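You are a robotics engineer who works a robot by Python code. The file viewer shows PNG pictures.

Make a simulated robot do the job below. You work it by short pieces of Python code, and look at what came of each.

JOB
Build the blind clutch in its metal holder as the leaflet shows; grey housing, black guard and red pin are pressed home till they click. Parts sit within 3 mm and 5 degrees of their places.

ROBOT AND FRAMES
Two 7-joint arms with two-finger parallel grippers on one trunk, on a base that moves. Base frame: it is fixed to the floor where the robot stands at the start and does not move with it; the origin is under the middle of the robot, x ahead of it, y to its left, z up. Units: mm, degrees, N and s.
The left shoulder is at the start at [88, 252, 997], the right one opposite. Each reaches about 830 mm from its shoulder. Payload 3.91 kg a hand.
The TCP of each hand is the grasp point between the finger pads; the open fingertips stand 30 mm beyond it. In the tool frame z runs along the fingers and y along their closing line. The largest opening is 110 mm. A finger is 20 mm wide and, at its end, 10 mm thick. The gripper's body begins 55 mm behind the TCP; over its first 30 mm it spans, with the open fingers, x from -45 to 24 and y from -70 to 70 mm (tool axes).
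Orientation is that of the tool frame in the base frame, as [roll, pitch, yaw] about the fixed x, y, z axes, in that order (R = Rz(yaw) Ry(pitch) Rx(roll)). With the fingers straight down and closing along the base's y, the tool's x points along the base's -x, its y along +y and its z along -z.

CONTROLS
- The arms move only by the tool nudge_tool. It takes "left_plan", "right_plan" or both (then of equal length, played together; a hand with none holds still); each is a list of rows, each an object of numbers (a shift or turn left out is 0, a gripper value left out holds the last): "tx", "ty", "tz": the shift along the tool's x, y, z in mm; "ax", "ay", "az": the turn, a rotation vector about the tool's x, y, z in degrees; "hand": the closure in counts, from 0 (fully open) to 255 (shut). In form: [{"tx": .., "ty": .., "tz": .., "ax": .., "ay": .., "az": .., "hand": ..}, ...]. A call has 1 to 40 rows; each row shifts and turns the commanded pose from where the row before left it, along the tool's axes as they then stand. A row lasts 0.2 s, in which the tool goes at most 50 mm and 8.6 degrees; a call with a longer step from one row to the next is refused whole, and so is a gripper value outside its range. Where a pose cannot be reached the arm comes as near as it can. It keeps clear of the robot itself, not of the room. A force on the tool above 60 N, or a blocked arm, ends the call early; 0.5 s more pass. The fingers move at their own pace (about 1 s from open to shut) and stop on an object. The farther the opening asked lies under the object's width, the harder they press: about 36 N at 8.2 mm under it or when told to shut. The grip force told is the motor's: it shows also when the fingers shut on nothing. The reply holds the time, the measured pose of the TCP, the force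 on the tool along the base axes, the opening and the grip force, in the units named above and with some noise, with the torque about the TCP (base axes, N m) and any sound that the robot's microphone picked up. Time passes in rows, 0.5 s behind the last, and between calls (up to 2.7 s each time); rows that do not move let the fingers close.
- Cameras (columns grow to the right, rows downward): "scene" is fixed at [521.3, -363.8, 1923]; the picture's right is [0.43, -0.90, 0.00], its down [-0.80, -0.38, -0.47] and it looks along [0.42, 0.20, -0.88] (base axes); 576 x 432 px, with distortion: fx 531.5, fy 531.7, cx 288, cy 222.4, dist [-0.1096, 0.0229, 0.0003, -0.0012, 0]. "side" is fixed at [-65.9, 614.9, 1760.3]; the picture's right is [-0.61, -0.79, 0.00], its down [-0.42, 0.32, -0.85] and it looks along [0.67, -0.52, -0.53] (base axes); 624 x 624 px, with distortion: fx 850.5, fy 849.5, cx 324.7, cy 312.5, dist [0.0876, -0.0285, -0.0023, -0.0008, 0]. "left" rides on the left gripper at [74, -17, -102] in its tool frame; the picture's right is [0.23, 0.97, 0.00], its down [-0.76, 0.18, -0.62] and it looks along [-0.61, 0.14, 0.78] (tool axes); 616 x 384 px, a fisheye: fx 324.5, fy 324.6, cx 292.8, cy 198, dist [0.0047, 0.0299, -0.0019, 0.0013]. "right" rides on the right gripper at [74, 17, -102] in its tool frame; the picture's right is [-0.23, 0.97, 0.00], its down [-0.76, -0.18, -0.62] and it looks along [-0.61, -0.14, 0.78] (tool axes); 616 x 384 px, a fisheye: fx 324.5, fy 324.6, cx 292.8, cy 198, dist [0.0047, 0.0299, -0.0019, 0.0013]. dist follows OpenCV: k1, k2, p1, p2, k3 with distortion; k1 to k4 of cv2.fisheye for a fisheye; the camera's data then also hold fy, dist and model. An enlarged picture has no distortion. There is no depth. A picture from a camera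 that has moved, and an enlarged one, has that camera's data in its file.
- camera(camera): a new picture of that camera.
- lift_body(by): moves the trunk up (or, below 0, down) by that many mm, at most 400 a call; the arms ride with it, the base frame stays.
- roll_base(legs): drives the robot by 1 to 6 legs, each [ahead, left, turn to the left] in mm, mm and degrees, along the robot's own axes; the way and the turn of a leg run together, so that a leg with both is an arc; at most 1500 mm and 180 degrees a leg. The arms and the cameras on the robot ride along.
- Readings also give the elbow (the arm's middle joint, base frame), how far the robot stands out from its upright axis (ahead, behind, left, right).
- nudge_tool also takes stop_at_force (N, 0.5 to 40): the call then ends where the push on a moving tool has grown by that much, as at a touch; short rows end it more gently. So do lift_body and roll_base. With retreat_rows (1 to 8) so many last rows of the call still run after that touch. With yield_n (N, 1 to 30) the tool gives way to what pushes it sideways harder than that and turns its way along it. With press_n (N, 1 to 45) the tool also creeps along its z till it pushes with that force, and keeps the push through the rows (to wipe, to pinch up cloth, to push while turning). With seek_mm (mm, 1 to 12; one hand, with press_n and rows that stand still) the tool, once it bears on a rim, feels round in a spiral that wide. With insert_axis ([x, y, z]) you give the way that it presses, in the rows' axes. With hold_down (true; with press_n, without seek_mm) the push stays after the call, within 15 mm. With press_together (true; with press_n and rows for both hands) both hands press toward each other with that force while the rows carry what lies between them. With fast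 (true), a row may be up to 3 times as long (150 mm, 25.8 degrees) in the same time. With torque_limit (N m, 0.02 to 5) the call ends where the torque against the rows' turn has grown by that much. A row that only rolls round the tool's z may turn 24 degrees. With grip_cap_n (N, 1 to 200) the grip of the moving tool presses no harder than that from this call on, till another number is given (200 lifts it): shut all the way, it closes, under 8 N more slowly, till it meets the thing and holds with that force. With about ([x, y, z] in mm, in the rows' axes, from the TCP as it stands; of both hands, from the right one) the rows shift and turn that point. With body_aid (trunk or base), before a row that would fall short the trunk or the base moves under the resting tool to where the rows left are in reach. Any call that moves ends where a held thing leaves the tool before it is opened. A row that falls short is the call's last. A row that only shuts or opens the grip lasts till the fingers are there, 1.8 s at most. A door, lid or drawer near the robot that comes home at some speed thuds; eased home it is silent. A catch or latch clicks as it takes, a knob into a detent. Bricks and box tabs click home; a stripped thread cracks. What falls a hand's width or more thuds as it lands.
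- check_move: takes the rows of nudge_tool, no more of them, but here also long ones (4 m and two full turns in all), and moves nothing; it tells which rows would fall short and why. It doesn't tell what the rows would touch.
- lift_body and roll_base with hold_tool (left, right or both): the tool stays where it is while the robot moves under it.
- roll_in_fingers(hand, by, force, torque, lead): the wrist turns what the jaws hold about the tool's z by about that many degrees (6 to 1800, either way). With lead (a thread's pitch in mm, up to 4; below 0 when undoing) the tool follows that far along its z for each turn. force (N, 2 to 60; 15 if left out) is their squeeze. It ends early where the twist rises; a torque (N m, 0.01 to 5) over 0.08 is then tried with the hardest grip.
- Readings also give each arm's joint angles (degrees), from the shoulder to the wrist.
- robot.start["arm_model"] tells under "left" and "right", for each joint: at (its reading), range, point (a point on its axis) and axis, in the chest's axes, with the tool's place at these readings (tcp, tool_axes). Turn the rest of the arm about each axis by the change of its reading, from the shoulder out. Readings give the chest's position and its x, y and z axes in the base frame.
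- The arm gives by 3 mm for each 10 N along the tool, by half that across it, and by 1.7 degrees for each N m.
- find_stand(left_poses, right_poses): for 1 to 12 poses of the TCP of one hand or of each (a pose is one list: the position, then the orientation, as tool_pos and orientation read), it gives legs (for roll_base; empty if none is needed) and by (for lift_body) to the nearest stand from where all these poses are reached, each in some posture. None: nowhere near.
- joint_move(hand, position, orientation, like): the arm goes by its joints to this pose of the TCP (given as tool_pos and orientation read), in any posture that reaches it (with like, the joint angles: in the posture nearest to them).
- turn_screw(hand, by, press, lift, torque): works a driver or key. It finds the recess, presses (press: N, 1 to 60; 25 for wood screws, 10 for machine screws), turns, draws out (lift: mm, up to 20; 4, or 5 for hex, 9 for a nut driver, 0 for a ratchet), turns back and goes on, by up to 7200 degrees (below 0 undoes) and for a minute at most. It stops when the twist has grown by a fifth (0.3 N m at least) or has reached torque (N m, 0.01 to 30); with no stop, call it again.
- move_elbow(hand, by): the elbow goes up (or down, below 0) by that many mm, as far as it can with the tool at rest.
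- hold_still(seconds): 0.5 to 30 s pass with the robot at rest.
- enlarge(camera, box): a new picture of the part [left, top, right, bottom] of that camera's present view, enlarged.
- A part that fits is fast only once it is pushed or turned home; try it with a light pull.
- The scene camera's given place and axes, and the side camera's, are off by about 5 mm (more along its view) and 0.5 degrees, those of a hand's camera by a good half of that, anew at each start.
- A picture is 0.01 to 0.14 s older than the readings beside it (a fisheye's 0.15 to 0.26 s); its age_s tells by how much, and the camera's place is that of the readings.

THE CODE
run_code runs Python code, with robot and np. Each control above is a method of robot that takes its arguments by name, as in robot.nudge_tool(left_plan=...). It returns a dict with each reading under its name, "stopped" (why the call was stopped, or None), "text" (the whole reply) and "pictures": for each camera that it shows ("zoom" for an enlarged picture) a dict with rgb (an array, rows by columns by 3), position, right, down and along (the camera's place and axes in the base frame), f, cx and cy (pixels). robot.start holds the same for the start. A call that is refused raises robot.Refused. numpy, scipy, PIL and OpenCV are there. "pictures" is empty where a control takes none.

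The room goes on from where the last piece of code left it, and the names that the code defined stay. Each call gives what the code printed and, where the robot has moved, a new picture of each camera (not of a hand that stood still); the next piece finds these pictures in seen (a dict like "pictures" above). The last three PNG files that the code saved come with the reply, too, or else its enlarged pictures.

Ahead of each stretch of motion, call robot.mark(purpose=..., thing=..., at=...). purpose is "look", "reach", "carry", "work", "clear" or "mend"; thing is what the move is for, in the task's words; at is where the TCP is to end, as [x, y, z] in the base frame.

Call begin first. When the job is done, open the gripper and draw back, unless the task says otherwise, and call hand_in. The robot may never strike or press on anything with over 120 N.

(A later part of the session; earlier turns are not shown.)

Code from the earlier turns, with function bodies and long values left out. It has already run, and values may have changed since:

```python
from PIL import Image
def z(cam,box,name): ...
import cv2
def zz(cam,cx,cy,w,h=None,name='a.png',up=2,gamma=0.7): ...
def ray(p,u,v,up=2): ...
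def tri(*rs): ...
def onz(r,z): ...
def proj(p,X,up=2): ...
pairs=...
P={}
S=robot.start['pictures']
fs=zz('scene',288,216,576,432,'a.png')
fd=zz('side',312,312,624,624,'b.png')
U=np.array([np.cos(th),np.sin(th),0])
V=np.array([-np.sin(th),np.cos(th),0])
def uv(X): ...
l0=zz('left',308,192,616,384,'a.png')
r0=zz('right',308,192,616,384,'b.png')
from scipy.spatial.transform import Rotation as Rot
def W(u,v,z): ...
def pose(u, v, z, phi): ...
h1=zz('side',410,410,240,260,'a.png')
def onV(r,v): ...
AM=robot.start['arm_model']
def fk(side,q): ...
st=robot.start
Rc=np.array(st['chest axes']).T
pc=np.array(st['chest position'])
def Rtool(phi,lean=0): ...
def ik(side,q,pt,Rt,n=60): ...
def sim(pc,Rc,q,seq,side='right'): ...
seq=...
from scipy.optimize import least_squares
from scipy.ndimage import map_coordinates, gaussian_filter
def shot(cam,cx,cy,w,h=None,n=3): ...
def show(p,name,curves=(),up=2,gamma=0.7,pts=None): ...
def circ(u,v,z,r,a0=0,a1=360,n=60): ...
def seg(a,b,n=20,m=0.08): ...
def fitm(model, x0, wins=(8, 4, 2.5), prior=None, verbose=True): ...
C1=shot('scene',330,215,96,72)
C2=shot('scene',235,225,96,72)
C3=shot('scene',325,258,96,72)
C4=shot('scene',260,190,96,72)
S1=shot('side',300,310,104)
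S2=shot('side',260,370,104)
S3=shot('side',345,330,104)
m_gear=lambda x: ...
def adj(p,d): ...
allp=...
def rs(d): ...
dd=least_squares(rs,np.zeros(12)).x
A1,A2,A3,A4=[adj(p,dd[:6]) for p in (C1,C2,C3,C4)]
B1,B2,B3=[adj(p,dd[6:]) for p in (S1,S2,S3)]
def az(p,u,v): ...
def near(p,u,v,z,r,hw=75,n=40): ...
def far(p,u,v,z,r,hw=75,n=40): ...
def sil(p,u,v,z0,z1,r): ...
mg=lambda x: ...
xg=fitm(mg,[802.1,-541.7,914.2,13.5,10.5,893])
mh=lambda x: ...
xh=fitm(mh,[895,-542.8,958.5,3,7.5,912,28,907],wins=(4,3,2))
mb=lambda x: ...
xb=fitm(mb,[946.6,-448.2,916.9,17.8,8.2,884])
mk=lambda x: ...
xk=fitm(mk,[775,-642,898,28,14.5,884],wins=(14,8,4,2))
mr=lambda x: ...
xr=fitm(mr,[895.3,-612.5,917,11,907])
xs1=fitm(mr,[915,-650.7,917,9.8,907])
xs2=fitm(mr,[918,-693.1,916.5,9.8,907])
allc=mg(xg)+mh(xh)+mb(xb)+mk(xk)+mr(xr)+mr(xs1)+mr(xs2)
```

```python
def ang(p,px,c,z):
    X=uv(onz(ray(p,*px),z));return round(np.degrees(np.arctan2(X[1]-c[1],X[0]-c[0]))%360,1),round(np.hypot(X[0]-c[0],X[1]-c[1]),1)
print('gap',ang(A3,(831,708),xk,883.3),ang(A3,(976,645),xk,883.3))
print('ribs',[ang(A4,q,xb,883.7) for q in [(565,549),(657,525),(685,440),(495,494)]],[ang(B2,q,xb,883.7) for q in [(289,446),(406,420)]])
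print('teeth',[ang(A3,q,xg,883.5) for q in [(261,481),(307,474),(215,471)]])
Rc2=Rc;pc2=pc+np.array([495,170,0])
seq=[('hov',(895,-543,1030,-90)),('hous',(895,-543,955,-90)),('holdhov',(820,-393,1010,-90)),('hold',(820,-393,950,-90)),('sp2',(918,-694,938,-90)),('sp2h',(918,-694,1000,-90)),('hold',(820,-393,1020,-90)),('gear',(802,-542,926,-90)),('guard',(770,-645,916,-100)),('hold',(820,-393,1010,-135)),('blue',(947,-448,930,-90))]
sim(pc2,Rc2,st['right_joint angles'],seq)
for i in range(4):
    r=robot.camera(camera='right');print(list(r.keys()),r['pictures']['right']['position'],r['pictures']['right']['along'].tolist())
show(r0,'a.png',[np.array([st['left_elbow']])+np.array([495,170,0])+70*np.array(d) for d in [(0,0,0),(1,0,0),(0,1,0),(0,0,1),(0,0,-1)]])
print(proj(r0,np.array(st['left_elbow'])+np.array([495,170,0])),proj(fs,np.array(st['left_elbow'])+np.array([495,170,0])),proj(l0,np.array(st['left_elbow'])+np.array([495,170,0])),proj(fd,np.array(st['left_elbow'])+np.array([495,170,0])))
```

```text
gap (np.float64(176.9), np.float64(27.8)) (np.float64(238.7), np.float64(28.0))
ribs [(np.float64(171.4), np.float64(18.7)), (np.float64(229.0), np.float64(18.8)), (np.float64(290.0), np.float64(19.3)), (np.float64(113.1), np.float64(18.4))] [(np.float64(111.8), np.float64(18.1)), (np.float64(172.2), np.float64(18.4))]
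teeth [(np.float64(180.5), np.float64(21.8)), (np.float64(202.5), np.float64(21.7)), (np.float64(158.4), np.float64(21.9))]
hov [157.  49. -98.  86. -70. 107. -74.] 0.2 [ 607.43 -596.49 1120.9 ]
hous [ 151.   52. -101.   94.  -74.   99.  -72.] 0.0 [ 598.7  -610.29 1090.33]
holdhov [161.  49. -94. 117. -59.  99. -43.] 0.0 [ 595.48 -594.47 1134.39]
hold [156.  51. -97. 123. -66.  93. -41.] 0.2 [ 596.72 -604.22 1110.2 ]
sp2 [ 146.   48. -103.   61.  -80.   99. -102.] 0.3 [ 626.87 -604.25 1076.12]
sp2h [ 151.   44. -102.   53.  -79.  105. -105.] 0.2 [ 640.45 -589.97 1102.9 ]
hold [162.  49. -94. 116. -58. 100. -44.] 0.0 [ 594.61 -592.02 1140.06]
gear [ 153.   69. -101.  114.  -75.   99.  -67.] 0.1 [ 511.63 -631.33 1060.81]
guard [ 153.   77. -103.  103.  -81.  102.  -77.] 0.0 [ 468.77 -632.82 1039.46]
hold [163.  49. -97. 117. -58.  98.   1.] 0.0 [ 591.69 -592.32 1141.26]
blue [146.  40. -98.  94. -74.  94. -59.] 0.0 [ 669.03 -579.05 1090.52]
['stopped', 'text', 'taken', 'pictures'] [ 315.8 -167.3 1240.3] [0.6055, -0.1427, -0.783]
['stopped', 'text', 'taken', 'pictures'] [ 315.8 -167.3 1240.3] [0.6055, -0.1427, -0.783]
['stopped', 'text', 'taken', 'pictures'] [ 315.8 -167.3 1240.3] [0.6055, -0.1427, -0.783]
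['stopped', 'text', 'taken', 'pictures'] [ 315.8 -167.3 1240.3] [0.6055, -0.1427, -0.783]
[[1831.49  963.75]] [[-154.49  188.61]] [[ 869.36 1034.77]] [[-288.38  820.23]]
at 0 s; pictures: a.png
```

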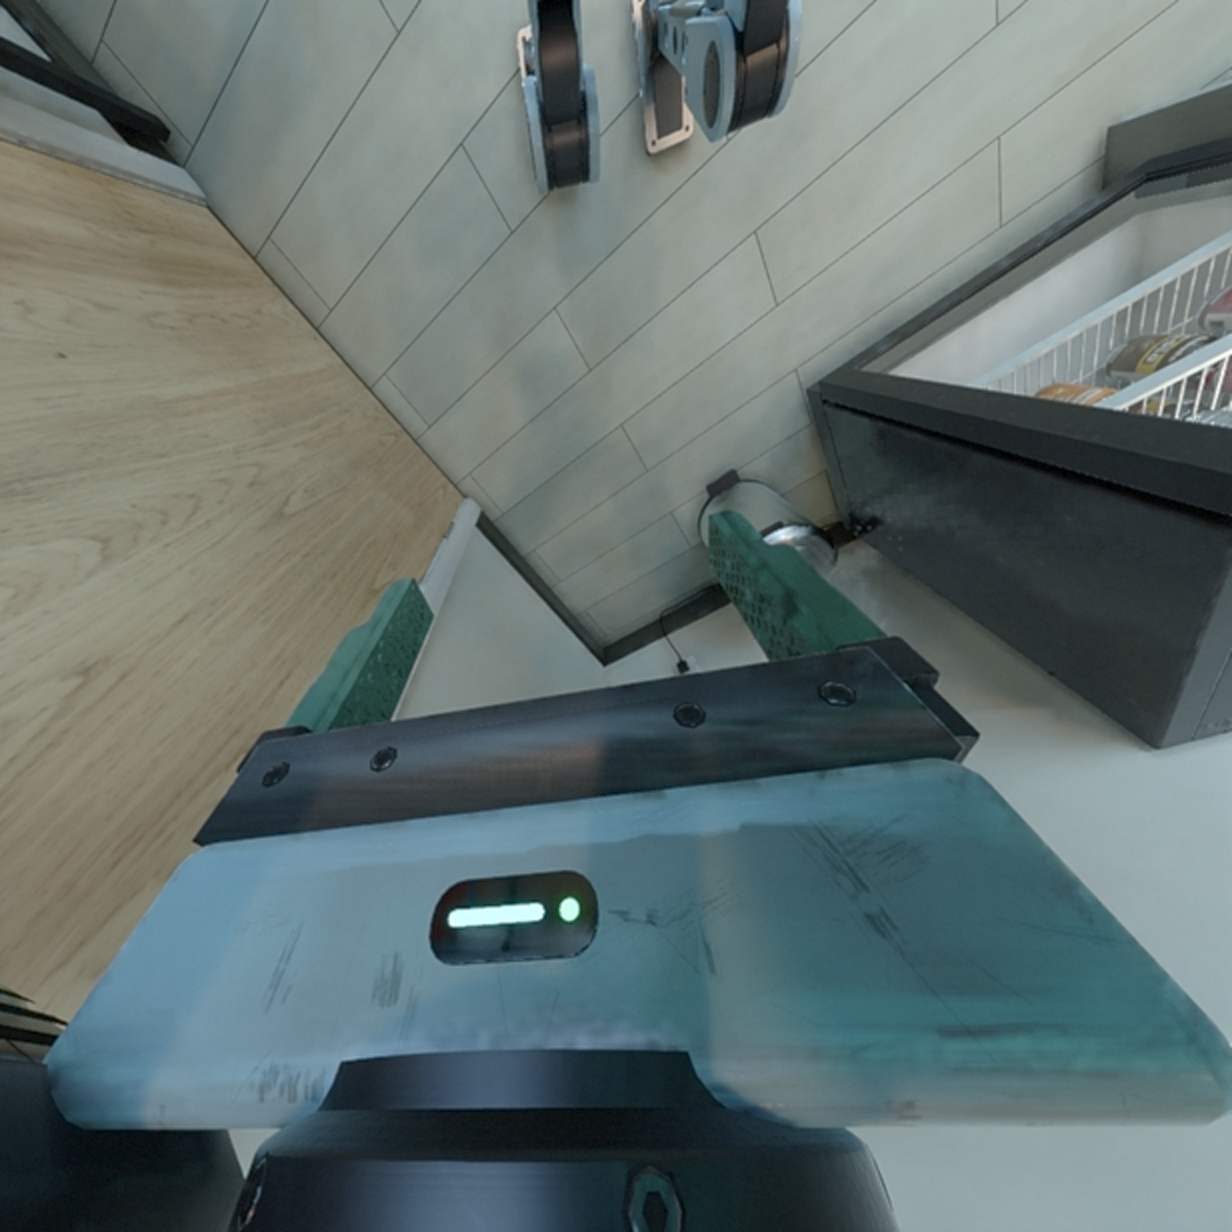

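```python
robot.mark(purpose='reach',thing='grey housing',at=[885,-14,1138])
r=robot.roll_base(legs=[[495,170,0]]);print(r['text']);last=r
```

```text
clock: 7.5
left_tool_pos: [887.0, 301.7, 1130.6]
left_orientation: [-180.0, 0.0, -180.0]
left_ft_force: [-0.2, -0.4, 1.0]
left_wrist_torque: [0.0, -0.02, 0.01]
left_gripper_width: 110.2
left_grasp_force: 0.1
left_joint angles: [160.5, 30.8, -75.6, 96.7, 126.7, -115.2, 78.4]
left_elbow: [810.3, 561.0, 1176.3]
right_tool_pos: [867.6, -21.2, 1137.1]
right_orientation: [179.9, 0.0, 179.7]
right_ft_force: [0.6, -0.7, 0.7]
right_wrist_torque: [0.0, -0.02, 0.02]
right_gripper_width: 109.8
right_grasp_force: 0.1
right_joint angles: [165.7, 39.1, -79.8, 101.3, -49.1, 115.2, -105.3]
right_elbow: [774.1, -273.6, 1179.1]
trunk travel left (down, up): [-256.0, 258.0]
robot x, y, heading: [476.8, 166.3, 0.1]
stands out: [455.0, 321.0, 469.0, 510.0]
chest position: [548.0, 164.4, 1009.9]
chest axes: [[0.8103, -0.0012, -0.586], [0.0015, 1.0, 0.0], [0.586, -0.0009, 0.8103]]
stops so far: 1
stopped in leg 1: the robot was blocked (the scanner: something stands in an arm's way); the commanded pose is now the measured one
at 8 s; pictures: scene, right, left, side
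```

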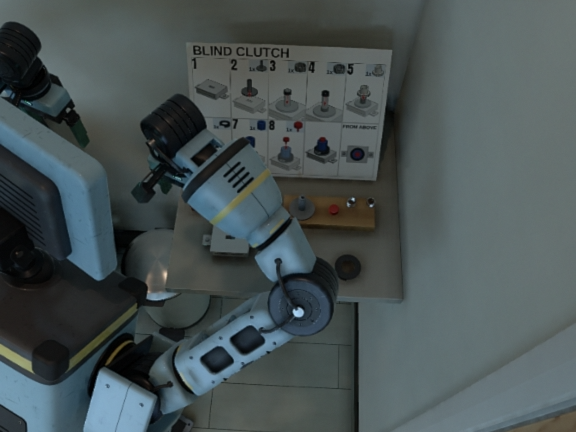

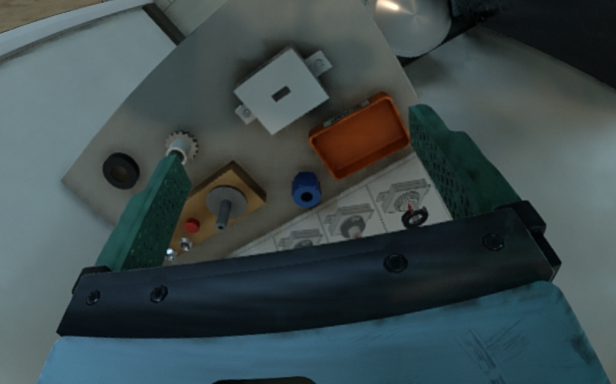

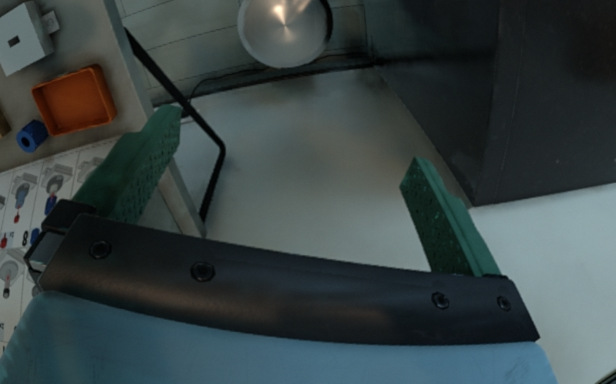

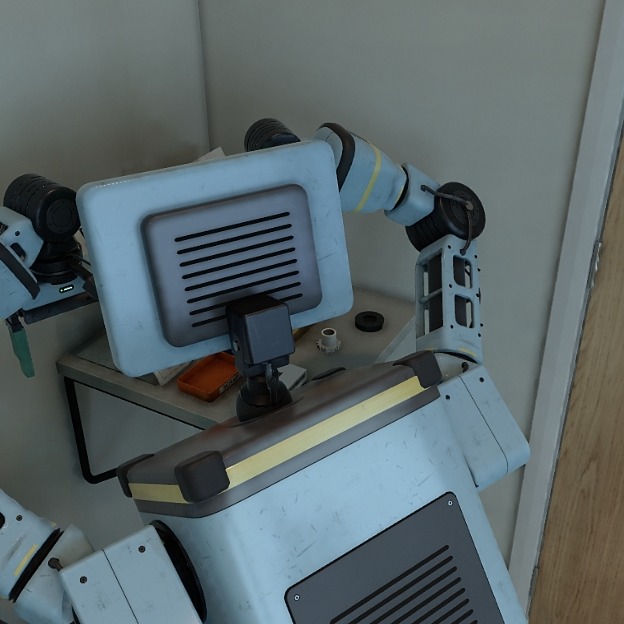

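```python
l1=zz('left',308,192,616,384,'a.png');r1=zz('right',308,192,616,384,'b.png');f1=zz('scene',288,216,576,432,'c.png')
for s in('left','right'):
    Rc=np.array(last['chest axes']).T;pc=np.array(last['chest position'])
    print(s,np.array([uv(Rc@q+pc) for q in fk(s,last[s+'_joint angles'])[2]]))
print(uv(onV(ray(l0,808,668),199)),uv(onV(ray(r0,1158,748),199)))
```

```text
left [[ 654.95   98.28  998.18]
 [ 682.39  162.68  998.18]
 [ 767.34  182.06 1046.88]
 [ 963.16  201.12 1175.26]
 [ 970.64  116.63 1233.34]
 [ 933.09  -68.56 1322.3 ]
 [ 933.16  -68.58 1267.37]]
right [[ 512.22 -236.57  998.18]
 [ 484.77 -300.96  998.18]
 [ 514.8  -382.25 1047.82]
 [ 603.93 -555.04 1179.54]
 [ 671.82 -506.01 1239.2 ]
 [ 789.31 -357.99 1328.17]
 [ 789.27 -357.9  1273.16]]
[696.42 199.   920.63] [1264.35  199.    850.31]
at 8 s; pictures: a.png, b.png, c.png
```

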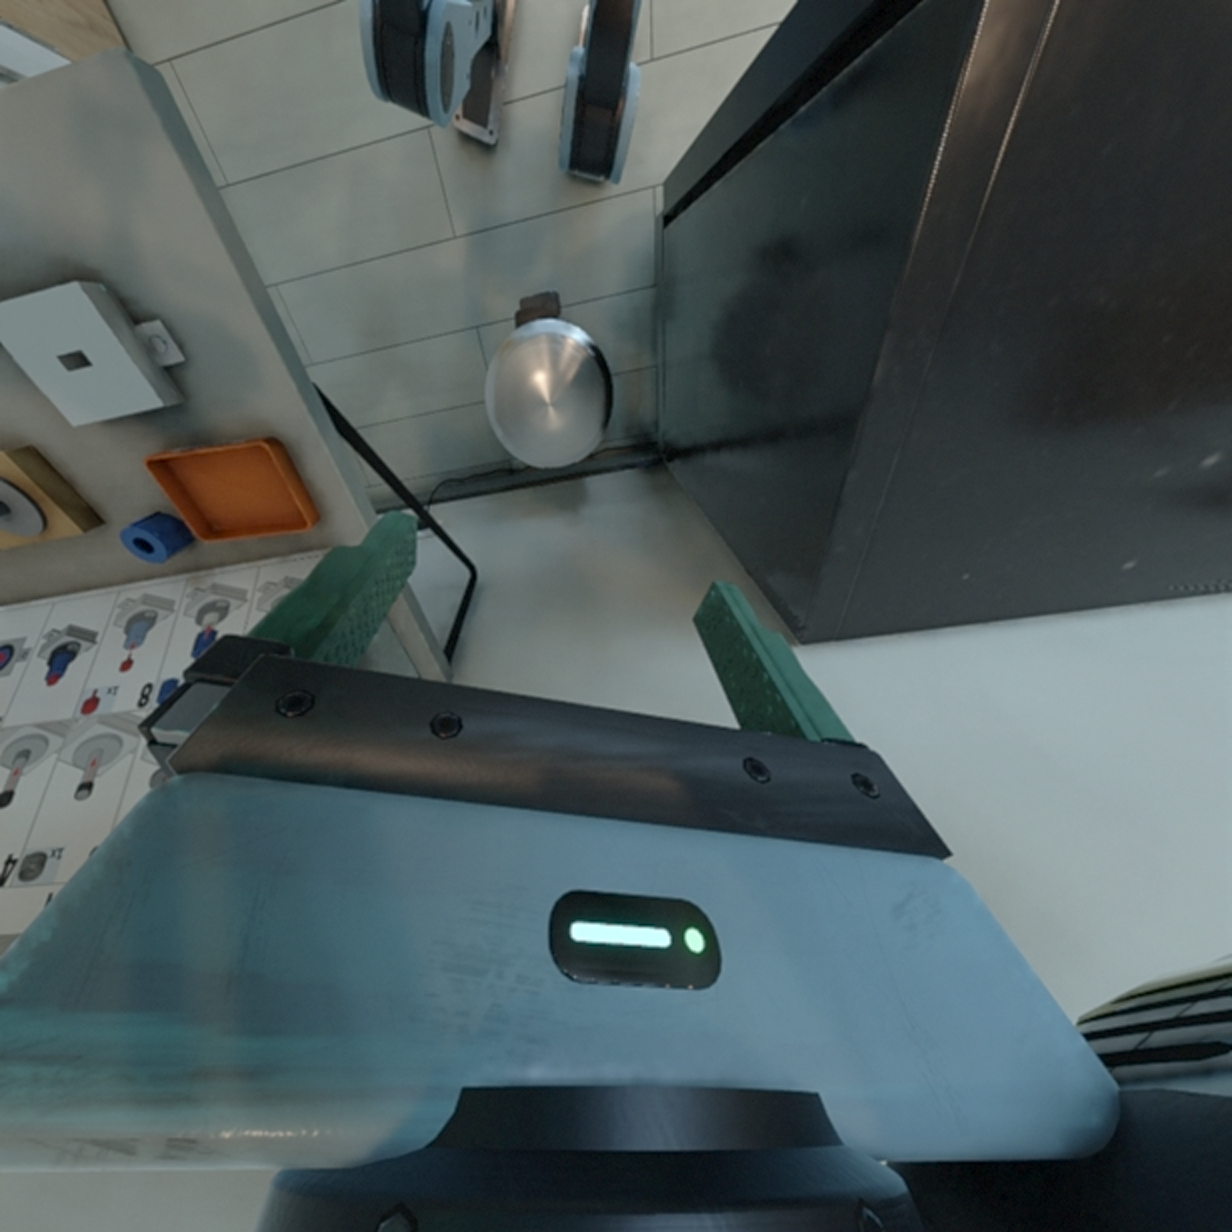

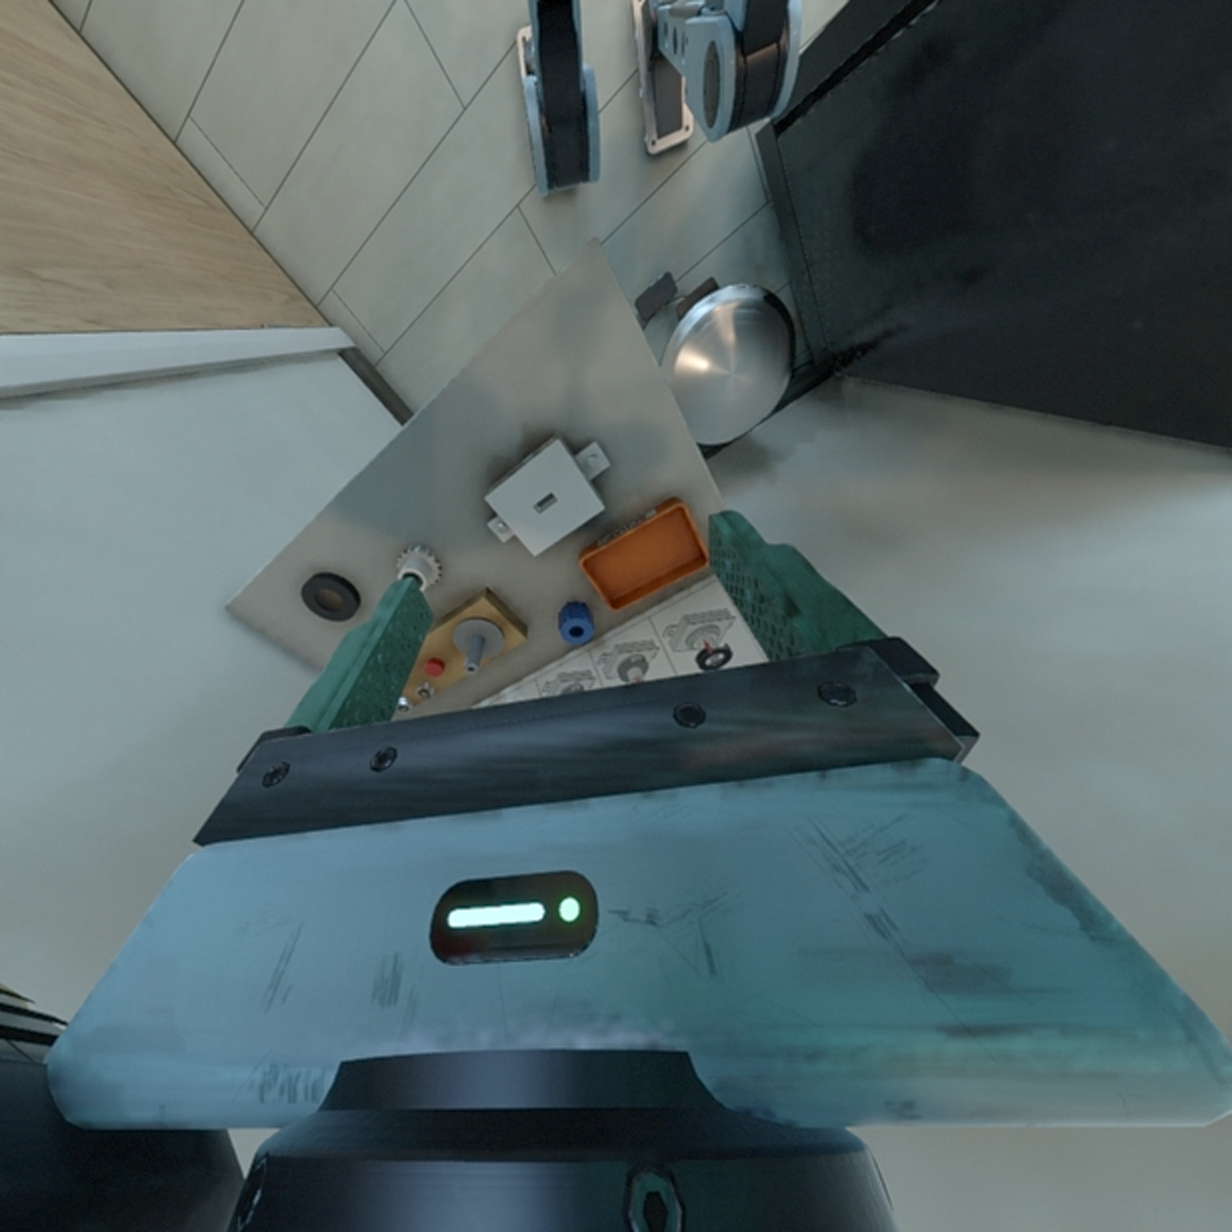

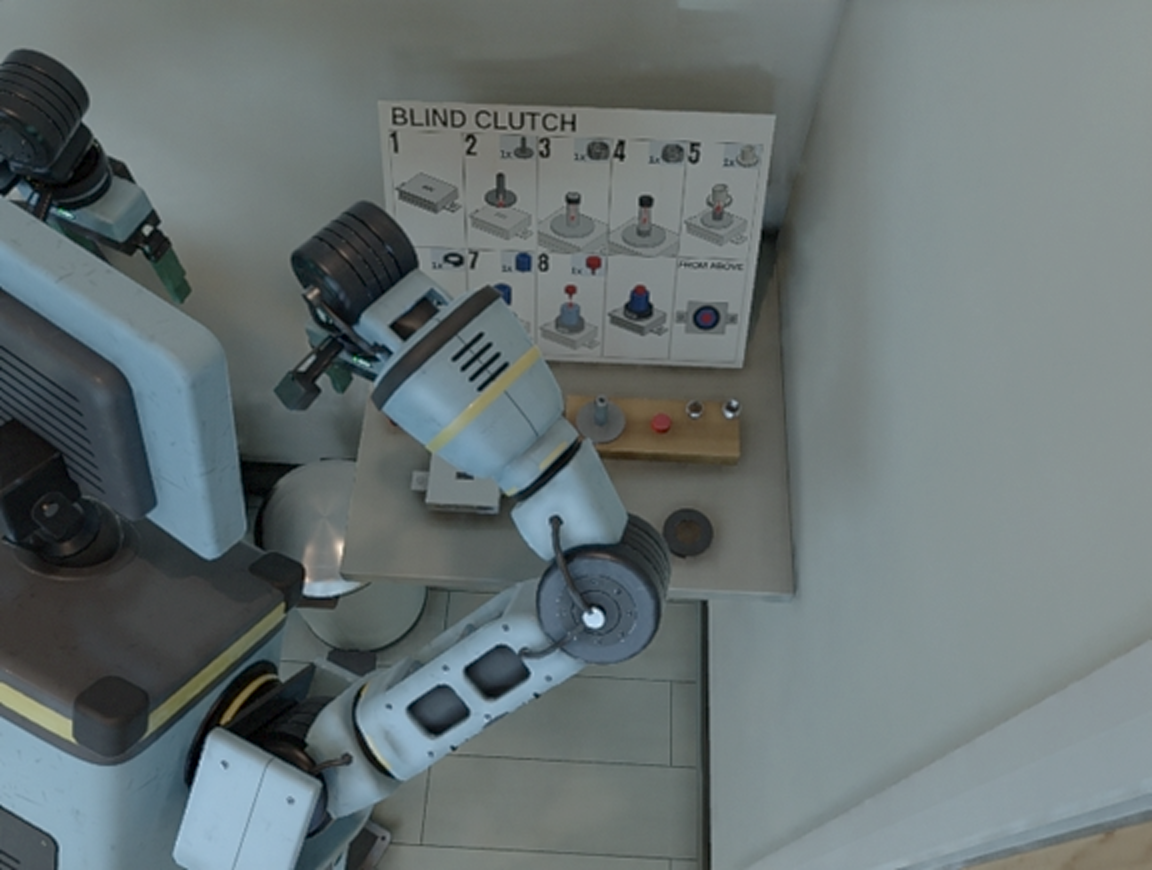

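```python
X,e=tri(ray(l1,803,642),ray(r0,1158,748),ray(adj(fs,dd[:6]),73,204));print(uv(X),e)
print(uv(onV(ray(l0,808,668),uv(X)[1])),uv(onz(ray(l0,808,668),X[2])))
print('wall',uv(onz(ray(adj(fs,dd[:6]),794,593),883.5)),uv(onz(ray(adj(fs,dd[:6]),784,400),883.5)),uv(onz(ray(r1,226,607),883.5)))
```

```text
[1212.92  179.22  870.18] [4.02, 3.61, 0.62]
[665.72 179.22 948.81] [751.37 234.4  870.18]
wall [ 709.63 -760.45  883.5 ] [ 951.55 -760.16  883.5 ] [ 707.59 -758.45  883.5 ]
at 8 s; pictures: none, as the robot has not moved
```

```python
def Tof(r): return np.array(r['right_tool_pos']),Rot.from_euler('xyz',r['right_orientation'],degrees=True).as_matrix()
def fishpx(p,X):
    X=np.atleast_2d(X)-np.array(p['position']);c=np.c_[X@p['right'],X@p['down'],X@p['along']]
    K=np.array([[p['f'],0,p['cx']],[0,p['fy'],p['cy']],[0,0,1]])
    return cv2.fisheye.projectPoints(c[None].astype(float),np.zeros(3),np.zeros(3),K,np.array(p['dist'],float))[0][0]
def hshot(X,w=104,cam='right',n=2):
    f=robot.camera(camera=cam)['pictures'][cam];c=fishpx(f,X)[0]
    c=np.clip(c,[w/2,w/2],[616-w/2,384-w/2])
    p=shot(cam,c[0],c[1],w,n=n);p['T']=Tof(last);return p
V0=dict(hold=hshot(W(820,-393.7,905),120),hous=hshot(W(895,-543,925)),blue=hshot(W(947,-448,905)),guard=hshot(W(770,-645,890)))
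robot.mark(purpose='reach',thing='grey housing',at=[868,-21,1137])
r=robot.lift_body(by=80,hold_tool='right');print(r['text']);last=r
```

```text
clock: 9.3
left_tool_pos: [887.7, 302.0, 1211.2]
left_orientation: [-180.0, -0.1, -180.0]
left_ft_force: [0.2, -0.2, -0.7]
left_wrist_torque: [-0.02, 0.0, -0.01]
left_gripper_width: 110.2
left_grasp_force: 0.1
left_joint angles: [157.1, 30.0, -77.7, 93.6, 125.9, -115.2, 75.3]
left_elbow: [796.1, 555.1, 1255.1]
right_tool_pos: [867.4, -20.8, 1136.3]
right_orientation: [179.9, -0.1, 179.7]
right_ft_force: [-0.1, 0.5, -0.1]
right_wrist_torque: [0.03, 0.01, -0.02]
right_gripper_width: 109.8
right_grasp_force: 0.1
right_joint angles: [155.8, 43.2, -84.3, 111.4, -54.8, 106.4, -105.1]
right_elbow: [766.7, -292.7, 1225.0]
trunk travel left (down, up): [-336.0, 178.0]
robot x, y, heading: [476.8, 166.3, 0.1]
stands out: [456.0, 309.0, 465.0, 524.0]
chest position: [534.6, 163.5, 1082.2]
chest axes: [[0.8518, -0.0013, -0.5239], [0.0015, 1.0, 0.0], [0.5239, -0.0008, 0.8518]]
stops so far: 1
at 9 s; pictures: scene, left, side, 078_zoom.png, 080_zoom.png, 081_zoom.png
```

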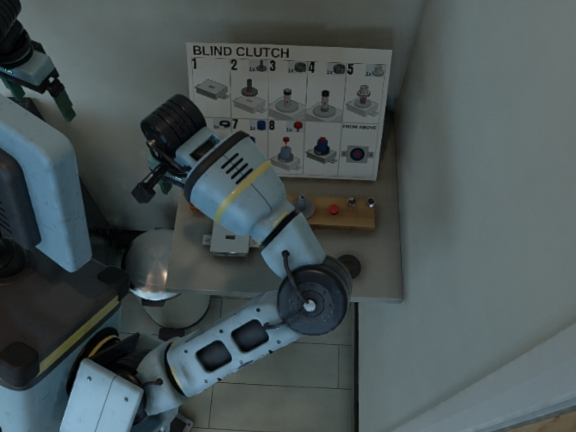

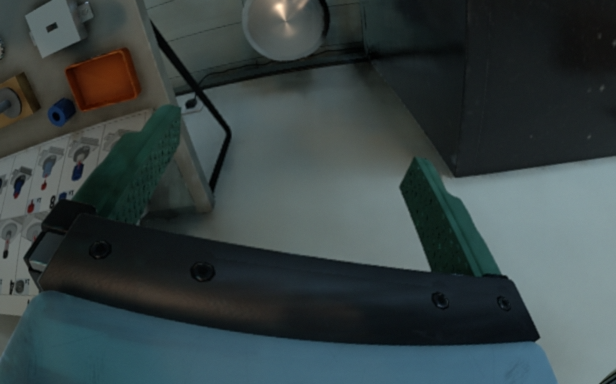

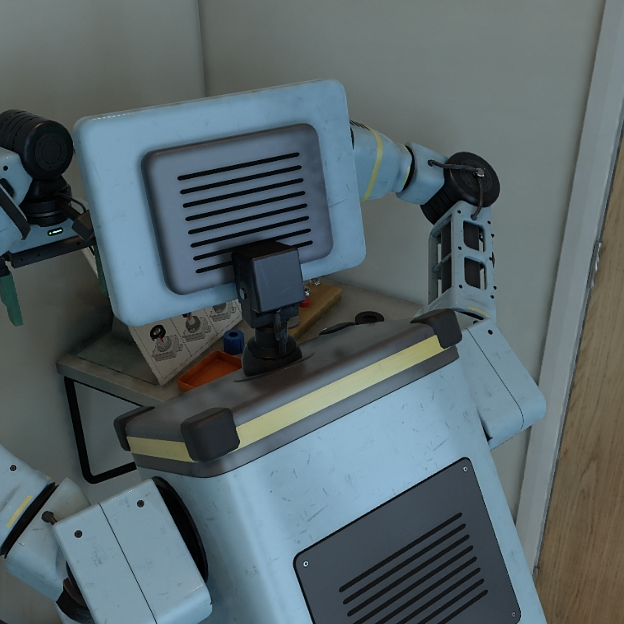

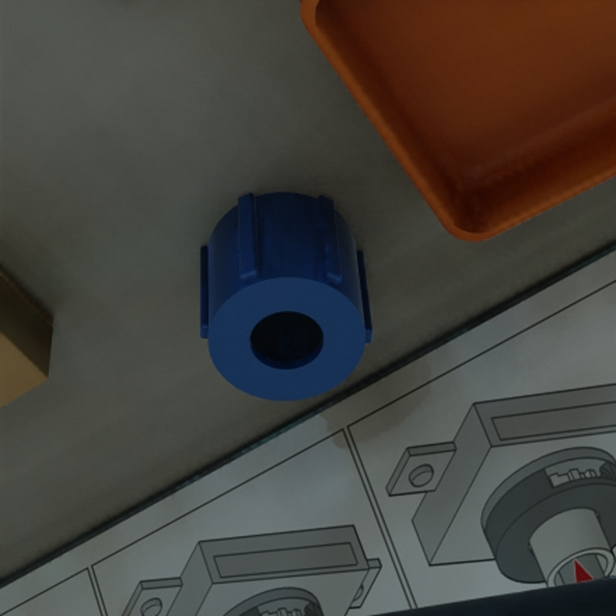

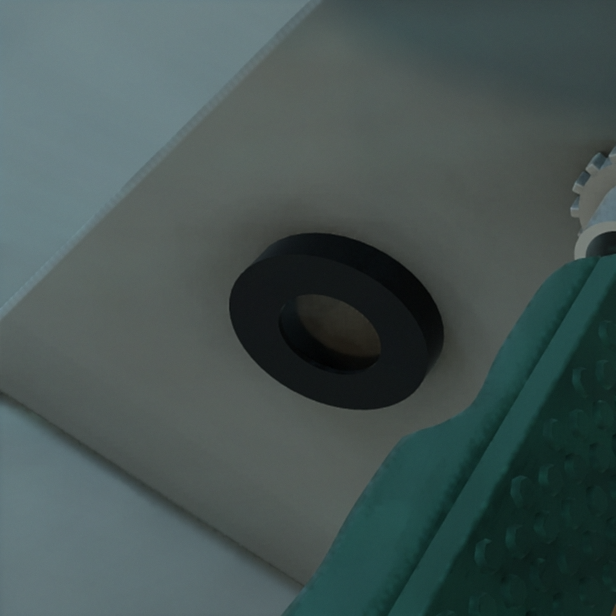

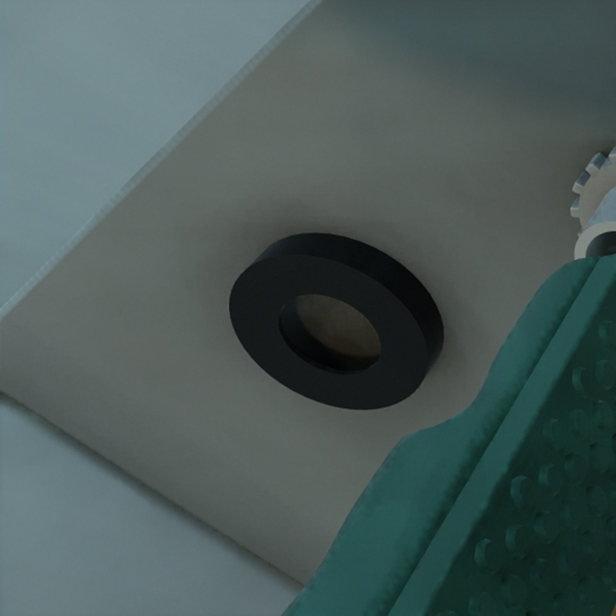

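```python
def tp(T,x): return np.atleast_2d(np.array(x,float))@T[1].T+T[0]
T=Tof(last)
FA=hshot(tp(T,[0,55,10]),130);FB=hshot(tp(T,[0,-55,10]),130)
print((np.array(FA['position'])-T[0])@T[1],[(np.array(FA[k])@T[1]).round(4).tolist() for k in('right','down','along')])
p=V0['hold'];T0=p['T'];print((np.array(p['position'])-T0[0])@T0[1],[(np.array(p[k])@T0[1]).round(4).tolist() for k in('right','down','along')])
def tseg(T,a,b,n=25):
    t=np.linspace(0,1,n)[:,None];return tp(T,np.array(a)*(1-t)+np.array(b)*t)
def fing(T,y): return [tseg(T,(10,y,30),(10,y,-20)),tseg(T,(-10,y,30),(-10,y,-20)),tseg(T,(-10,y,30),(10,y,30))]
a=show(FA,None,fing(T,55),up=1);b=show(FB,None,fing(T,-55),up=1);Image.fromarray(np.hstack([b,a])).save('a.png')
def rect(u,v,z,a,b,yaw=0,n=20):
    c,s=np.cos(np.radians(yaw)),np.sin(np.radians(yaw))
    k=[(u+c*i*a-s*j*b,v+s*i*a+c*j*b,z) for i,j in[(1,1),(-1,1),(-1,-1),(1,-1)]]
    return [seg(k[i],k[(i+1)%4],n) for i in range(4)]
def hous(p,u,v,zb): return [circ(u,v,zb+50.8,3.02),near(p,u,v,zb+5,28,150),near(p,u,v,zb,28)]+sil(p,u,v,zb+5,zb+49,7.4)
a=show(V0['hold'],None,rect(820.2,-393.7,905.4,34.8,39.8)+rect(820.2,-393.7,905.4,4.7,10.8),up=1);b=show(V0['hous'],None,hous(V0['hous'],895.2,-542.9,907.4),up=1);Image.fromarray(np.hstack([a,b])).save('b.png')
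```

```text
[  73.57   17.19 -101.64] [[-0.224, 0.9746, 0.0031], [-0.7619, -0.1731, -0.624], [-0.6077, -0.1421, 0.7813]]
[  74.59   16.39 -102.67] [[-0.2262, 0.974, 0.0023], [-0.7625, -0.1756, -0.6227], [-0.6062, -0.1426, 0.7824]]
at 9 s; pictures: a.png, b.png
```

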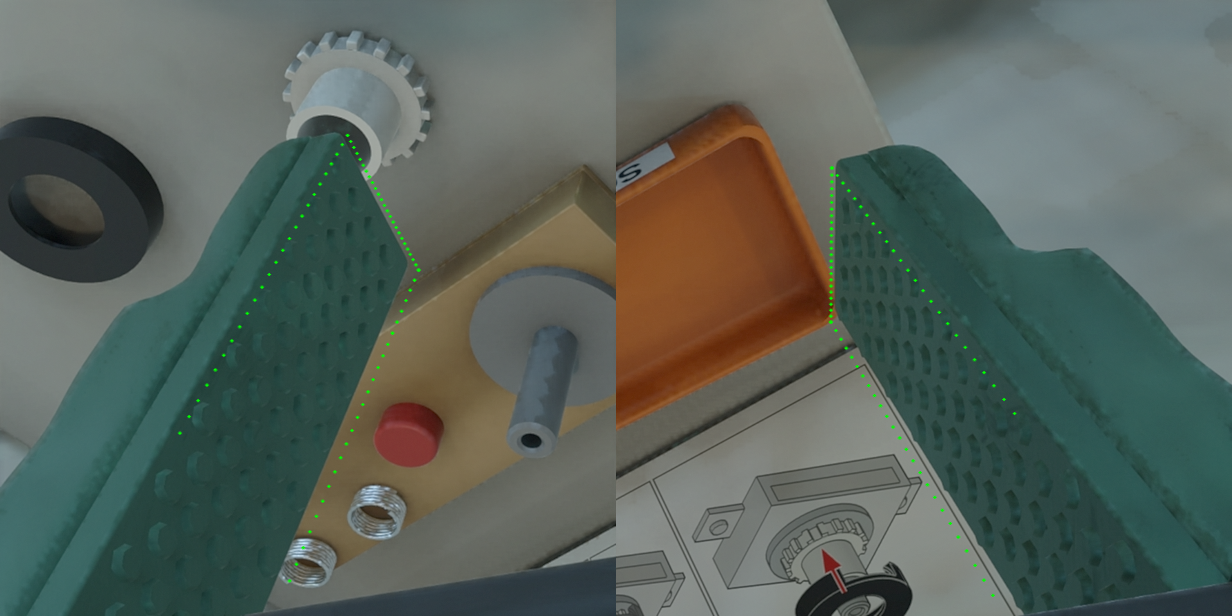

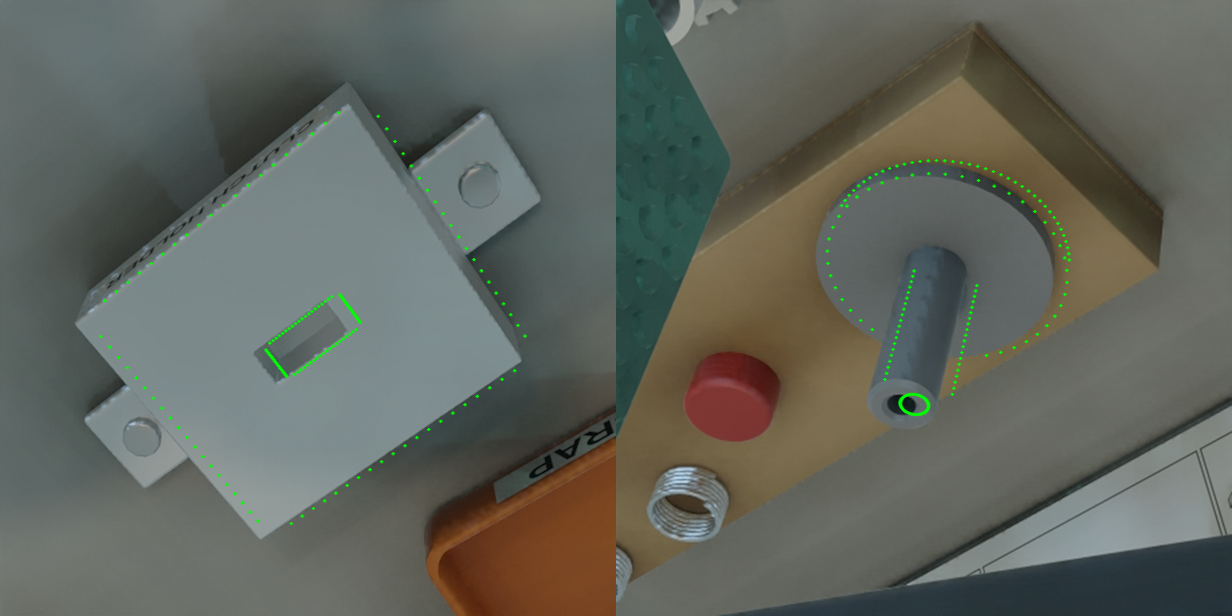

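```python
MS=[]
def camT(p): 
    R=np.array([p['right'],p['down'],p['along']],float).T;u_,_,v_=np.linalg.svd(R);return np.array(p['position'],float),u_@v_
def addms(p,T):
    c,R=camT(p);MS.append((T[1].T@(c-T[0]),T[1].T@R))
addms(S['right'],Tof(st));addms(V0['hold'],V0['hold']['T']);addms(FA,T)
MP=np.array([74.,17.,-102.]);MR=Rot.from_matrix([m[1] for m in MS]).mean().as_matrix()
def Tpic(p):
    c,R=camT(p);Rt=R@MR.T;return c-Rt@MP,Rt
def now(): return Tpic(robot.camera(camera='right')['pictures']['right'])
def desc(T):
    phi=(np.degrees(np.arctan2(T[1][:,0]@V,T[1][:,0]@U)))%360-180
    return f"uvz {uv(T[0])} phi {phi:.2f} tilt(u,v) {np.degrees(uv(T[1][:,2])[:2])} tip {uv(tp(T,[0,0,30])[0])}"
def cnt(w): return float(np.clip(255*(1-w/110),0,255))
def plan(T0,wps,R1=None,w=None,step=32,rstep=7.5,blend=25,rspan=(0,1),w0=None,wspan=(0,.5),nmin=2):
    pts=[T0[0]]+[np.array(q,float) for q in wps];path=[pts[0]]
    for i in range(1,len(pts)-1):
        a,b,c=pts[i-1],pts[i],pts[i+1];la,lc=np.linalg.norm(a-b),np.linalg.norm(c-b)
        A=b+(a-b)/la*min(blend,la*.5);C=b+(c-b)/lc*min(blend,lc*.5)
        path+=[A*(1-t)**2+2*b*t*(1-t)+C*t*t for t in np.linspace(0,1,12)]
    path=np.array(path+[pts[-1]]);s=np.r_[0,np.cumsum(np.linalg.norm(np.diff(path,axis=0),axis=1)+1e-9)]
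    R1=T0[1] if R1 is None else R1;rv=Rot.from_matrix(T0[1].T@R1).as_rotvec()
    for n in range(nmin,41):
        t=np.arange(1,n+1)/n;f=0.35*t+0.65*(3*t*t-2*t**3);rows=[];p,R=T0
        for fi in f:
            q=np.array([np.interp(fi*s[-1],s,path[:,k]) for k in range(3)])
            Rn=T0[1]@Rot.from_rotvec(rv*np.clip((fi-rspan[0])/(rspan[1]-rspan[0]),0,1)).as_matrix()
            d=R.T@(q-p);a=np.degrees(Rot.from_matrix(R.T@Rn).as_rotvec())
            row=dict(zip(('tx','ty','tz','ax','ay','az'),map(float,np.r_[d,a])))
            if w is not None and fi>=wspan[0]: row['hand']=cnt(w)
            rows.append(row);p,R=q,Rn
        if max(np.linalg.norm([r['tx'],r['ty'],r['tz']]) for r in rows)<=step and max(np.linalg.norm([r['ax'],r['ay'],r['az']]) for r in rows)<=rstep: break
    return rows
SKIP=('left_','trunk','robot x','stands','chest axes','right_tool','right_ori','right_elbow')
def rep(r):
    global last;last=r
    print(' | '.join(l for l in r['text'].split('\n') if not l.startswith(SKIP)))
    p=robot.camera(camera='right')['pictures']['right'];addms(p,Tof(r))
    print('  ',desc(Tpic(p)),'read',uv(Tof(r)[0]),'elbow',uv(np.array(r['right_elbow'])).round())
    return r
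def run(rows,**k): return rep(robot.nudge_tool(right_plan=rows,**k))
def mark(pu,thing,X): robot.mark(purpose=pu,thing=thing,at=[round(float(a),1) for a in X])
T=now();print(desc(T))
print(robot.check_move(right_plan=plan(T,[W(895,-543,1012),W(918,-695,1000),W(918,-695,938)],Rtool(-90),step=45))['text'])
G=W(895.5,-545,1010)
mark('reach','grey housing',G)
run(plan(T,[G+[0,0,25],G],Rtool(-90),w=36));
V1=dict(hous=hshot(W(895,-545,930),170),blue=hshot(W(947,-448,905),130),gear=hshot(W(802,-544,900),130),red=hshot(W(905,-640,912),130))
a=show(V1['hous'],None,hous(V1['hous'],895.2,-542.9,907.4),up=1);b=show(V1['red'],None,up=1);Image.fromarray(np.hstack([a,b])).save('b.png')
```

```text
uvz [ 790.92 -358.11 1136.04] phi -23.21 tilt(u,v) [-0.02  0.05] tip [ 790.91 -358.08 1106.04]
every row is in reach
clock: 12.1 | right_ft_force: [-0.1, -0.2, -0.4] | right_wrist_torque: [0.0, -0.02, 0.01] | right_gripper_width: 36.4 | right_grasp_force: 0.0 | right_joint angles: [144.2, 48.5, -101.9, 87.3, -75.4, 95.8, -74.9] | right joints allow a turn about the tool's z of: [250.0, -90.0] | chest position: [534.6, 163.3, 1081.7] | stops so far: 1
   uvz [ 894.62 -546.9  1009.97] phi -90.20 tilt(u,v) [0.45 0.08] tip [ 894.85 -546.85  979.97] read [ 893.99 -544.82 1008.8 ] elbow [ 595. -598. 1158.]
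at 12 s; pictures: scene, right, side, b.png
```

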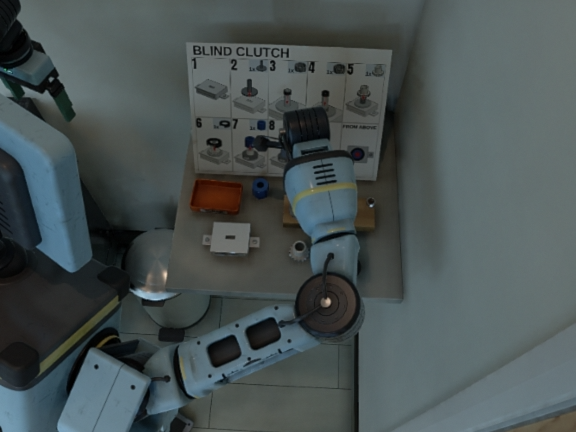

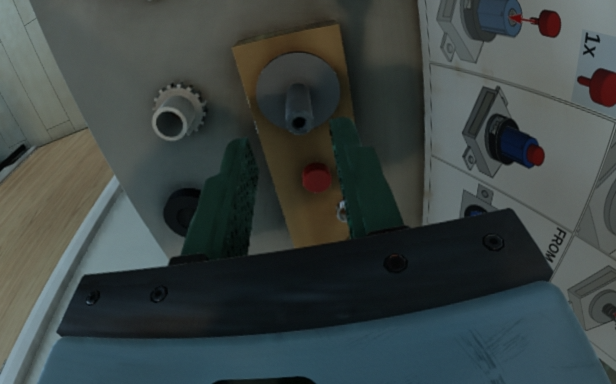

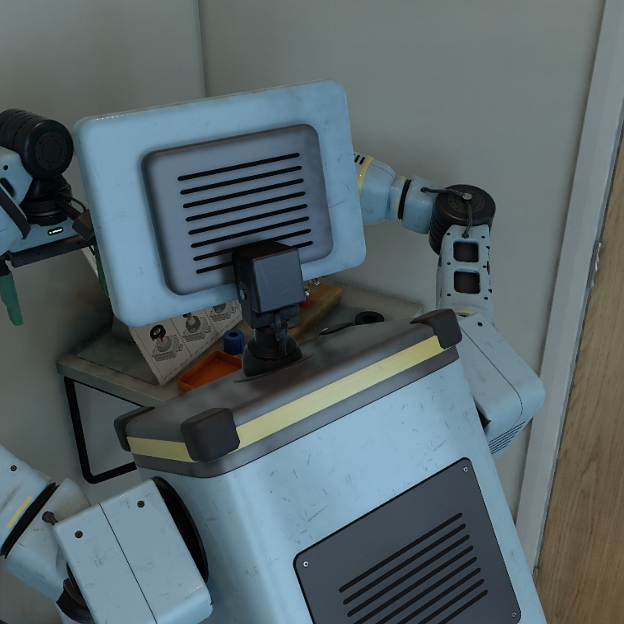

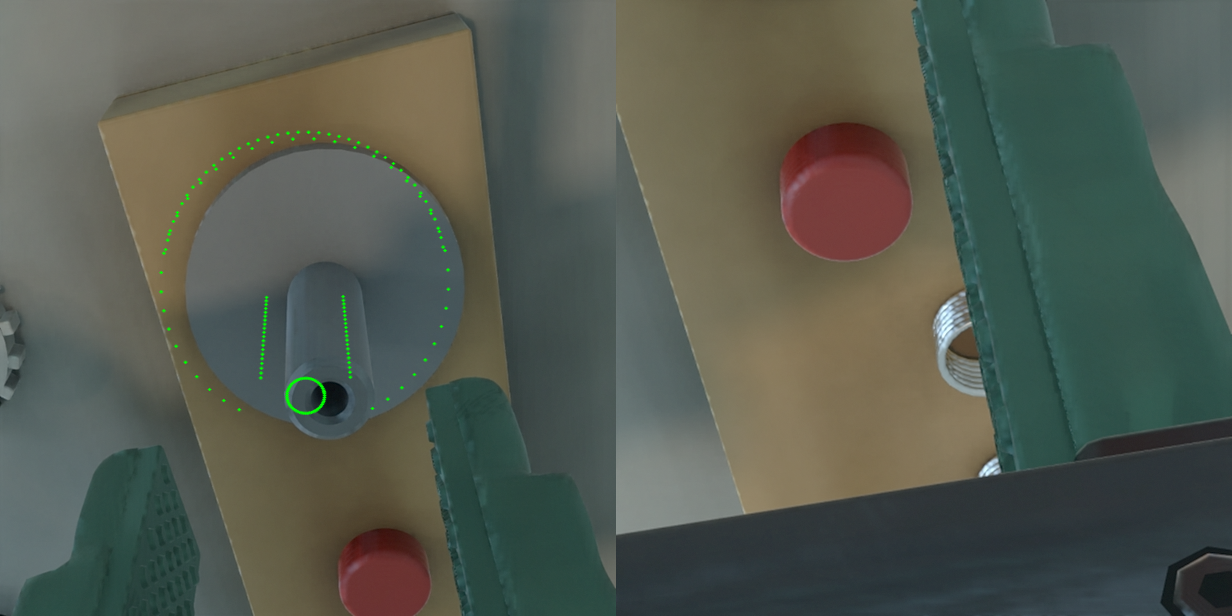

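```python
print(last['right_orientation'],[m[0] for m in MS])
def gear(p,u,v,zb): return [circ(u,v,zb+30.7,13.5),circ(u,v,zb+30.7,10.43)]
def blue(p,u,v,zb): return [circ(u,v,zb+33.1,17.44),circ(u,v,zb+33.1,8.13)]
def red(p,u,v,zb): return [far(p,u,v,zb+10.1,10.6),near(p,u,v,zb,10.6)]
def guard(p,u,v,zb): return [circ(u,v,zb+12.3,27.95),circ(u,v,zb+12.3,14.44)]
def holder(p,u,v,z): return rect(u,v,z,34.5,39.5)+rect(u,v,z,4.7,10.8)
OBJ=dict(hous=(hous,[895.24,-542.92,907.4]),gear=(gear,[801.98,-541.73,883.47]),blue=(blue,[946.8,-448.29,883.58]),red=(red,[895.38,-612.49,907.1]),guard=(guard,[770.23,-644.88,883.24]),hold=(holder,[820.2,-393.7,905.4]))
def mont(ps,curves=None,name='a.png',up=1):
    ims=[show(p,None,(curves[i] if curves else ()),up=up) for i,p in enumerate(ps)]
    if len(ims)==4: im=np.vstack([np.hstack(ims[:2]),np.hstack(ims[2:])])
    else: im=np.hstack(ims)
    Image.fromarray(im).save(name)
def prep(p):
    if '_g' not in p: p['_g']=[gaussian_filter(np.sqrt(np.clip(p['rgb'][...,k].astype(float),0,255))*16,1.0) for k in range(3)]
def camfit(Vs,d0,wins=(14,8,4,2.5),name='a.png',sr=0.3):
    for p in Vs.values(): prep(p)
    def m(d):
        out=[]
        for k,p in Vs.items():
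            q=adj(p,d);out+=[(q,c) for c in OBJ[k][0](q,*OBJ[k][1])]
        return out
    d=fitm(m,d0,wins,prior=lambda d:d[3:]/sr*0.3)
    qs=[adj(p,d) for p in Vs.values()]
    if name: mont(qs,[OBJ[k][0](q,*OBJ[k][1]) for k,q in zip(Vs,qs)],name)
    return d
d1=camfit(V1,np.r_[W(-3.5,3,0),0,0,0])
d0=camfit(V0,np.r_[W(0,3,0),0,0,0],name='b.png')
```

```text
[179.8, 0.0, 113.0] [array([  74.46,   16.82, -102.27]), array([  74.59,   16.39, -102.67]), array([  73.57,   17.19, -101.64]), array([  71.73,   17.44, -103.34])]
[-5.6, 2.01, 4.58, -0.06, -0.06, 0.83] med 0.26 382
[-2.21, 1.36, 2.65, 0.31, -0.07, 0.21] med 0.25 573
at 12 s; pictures: a.png, b.png
```

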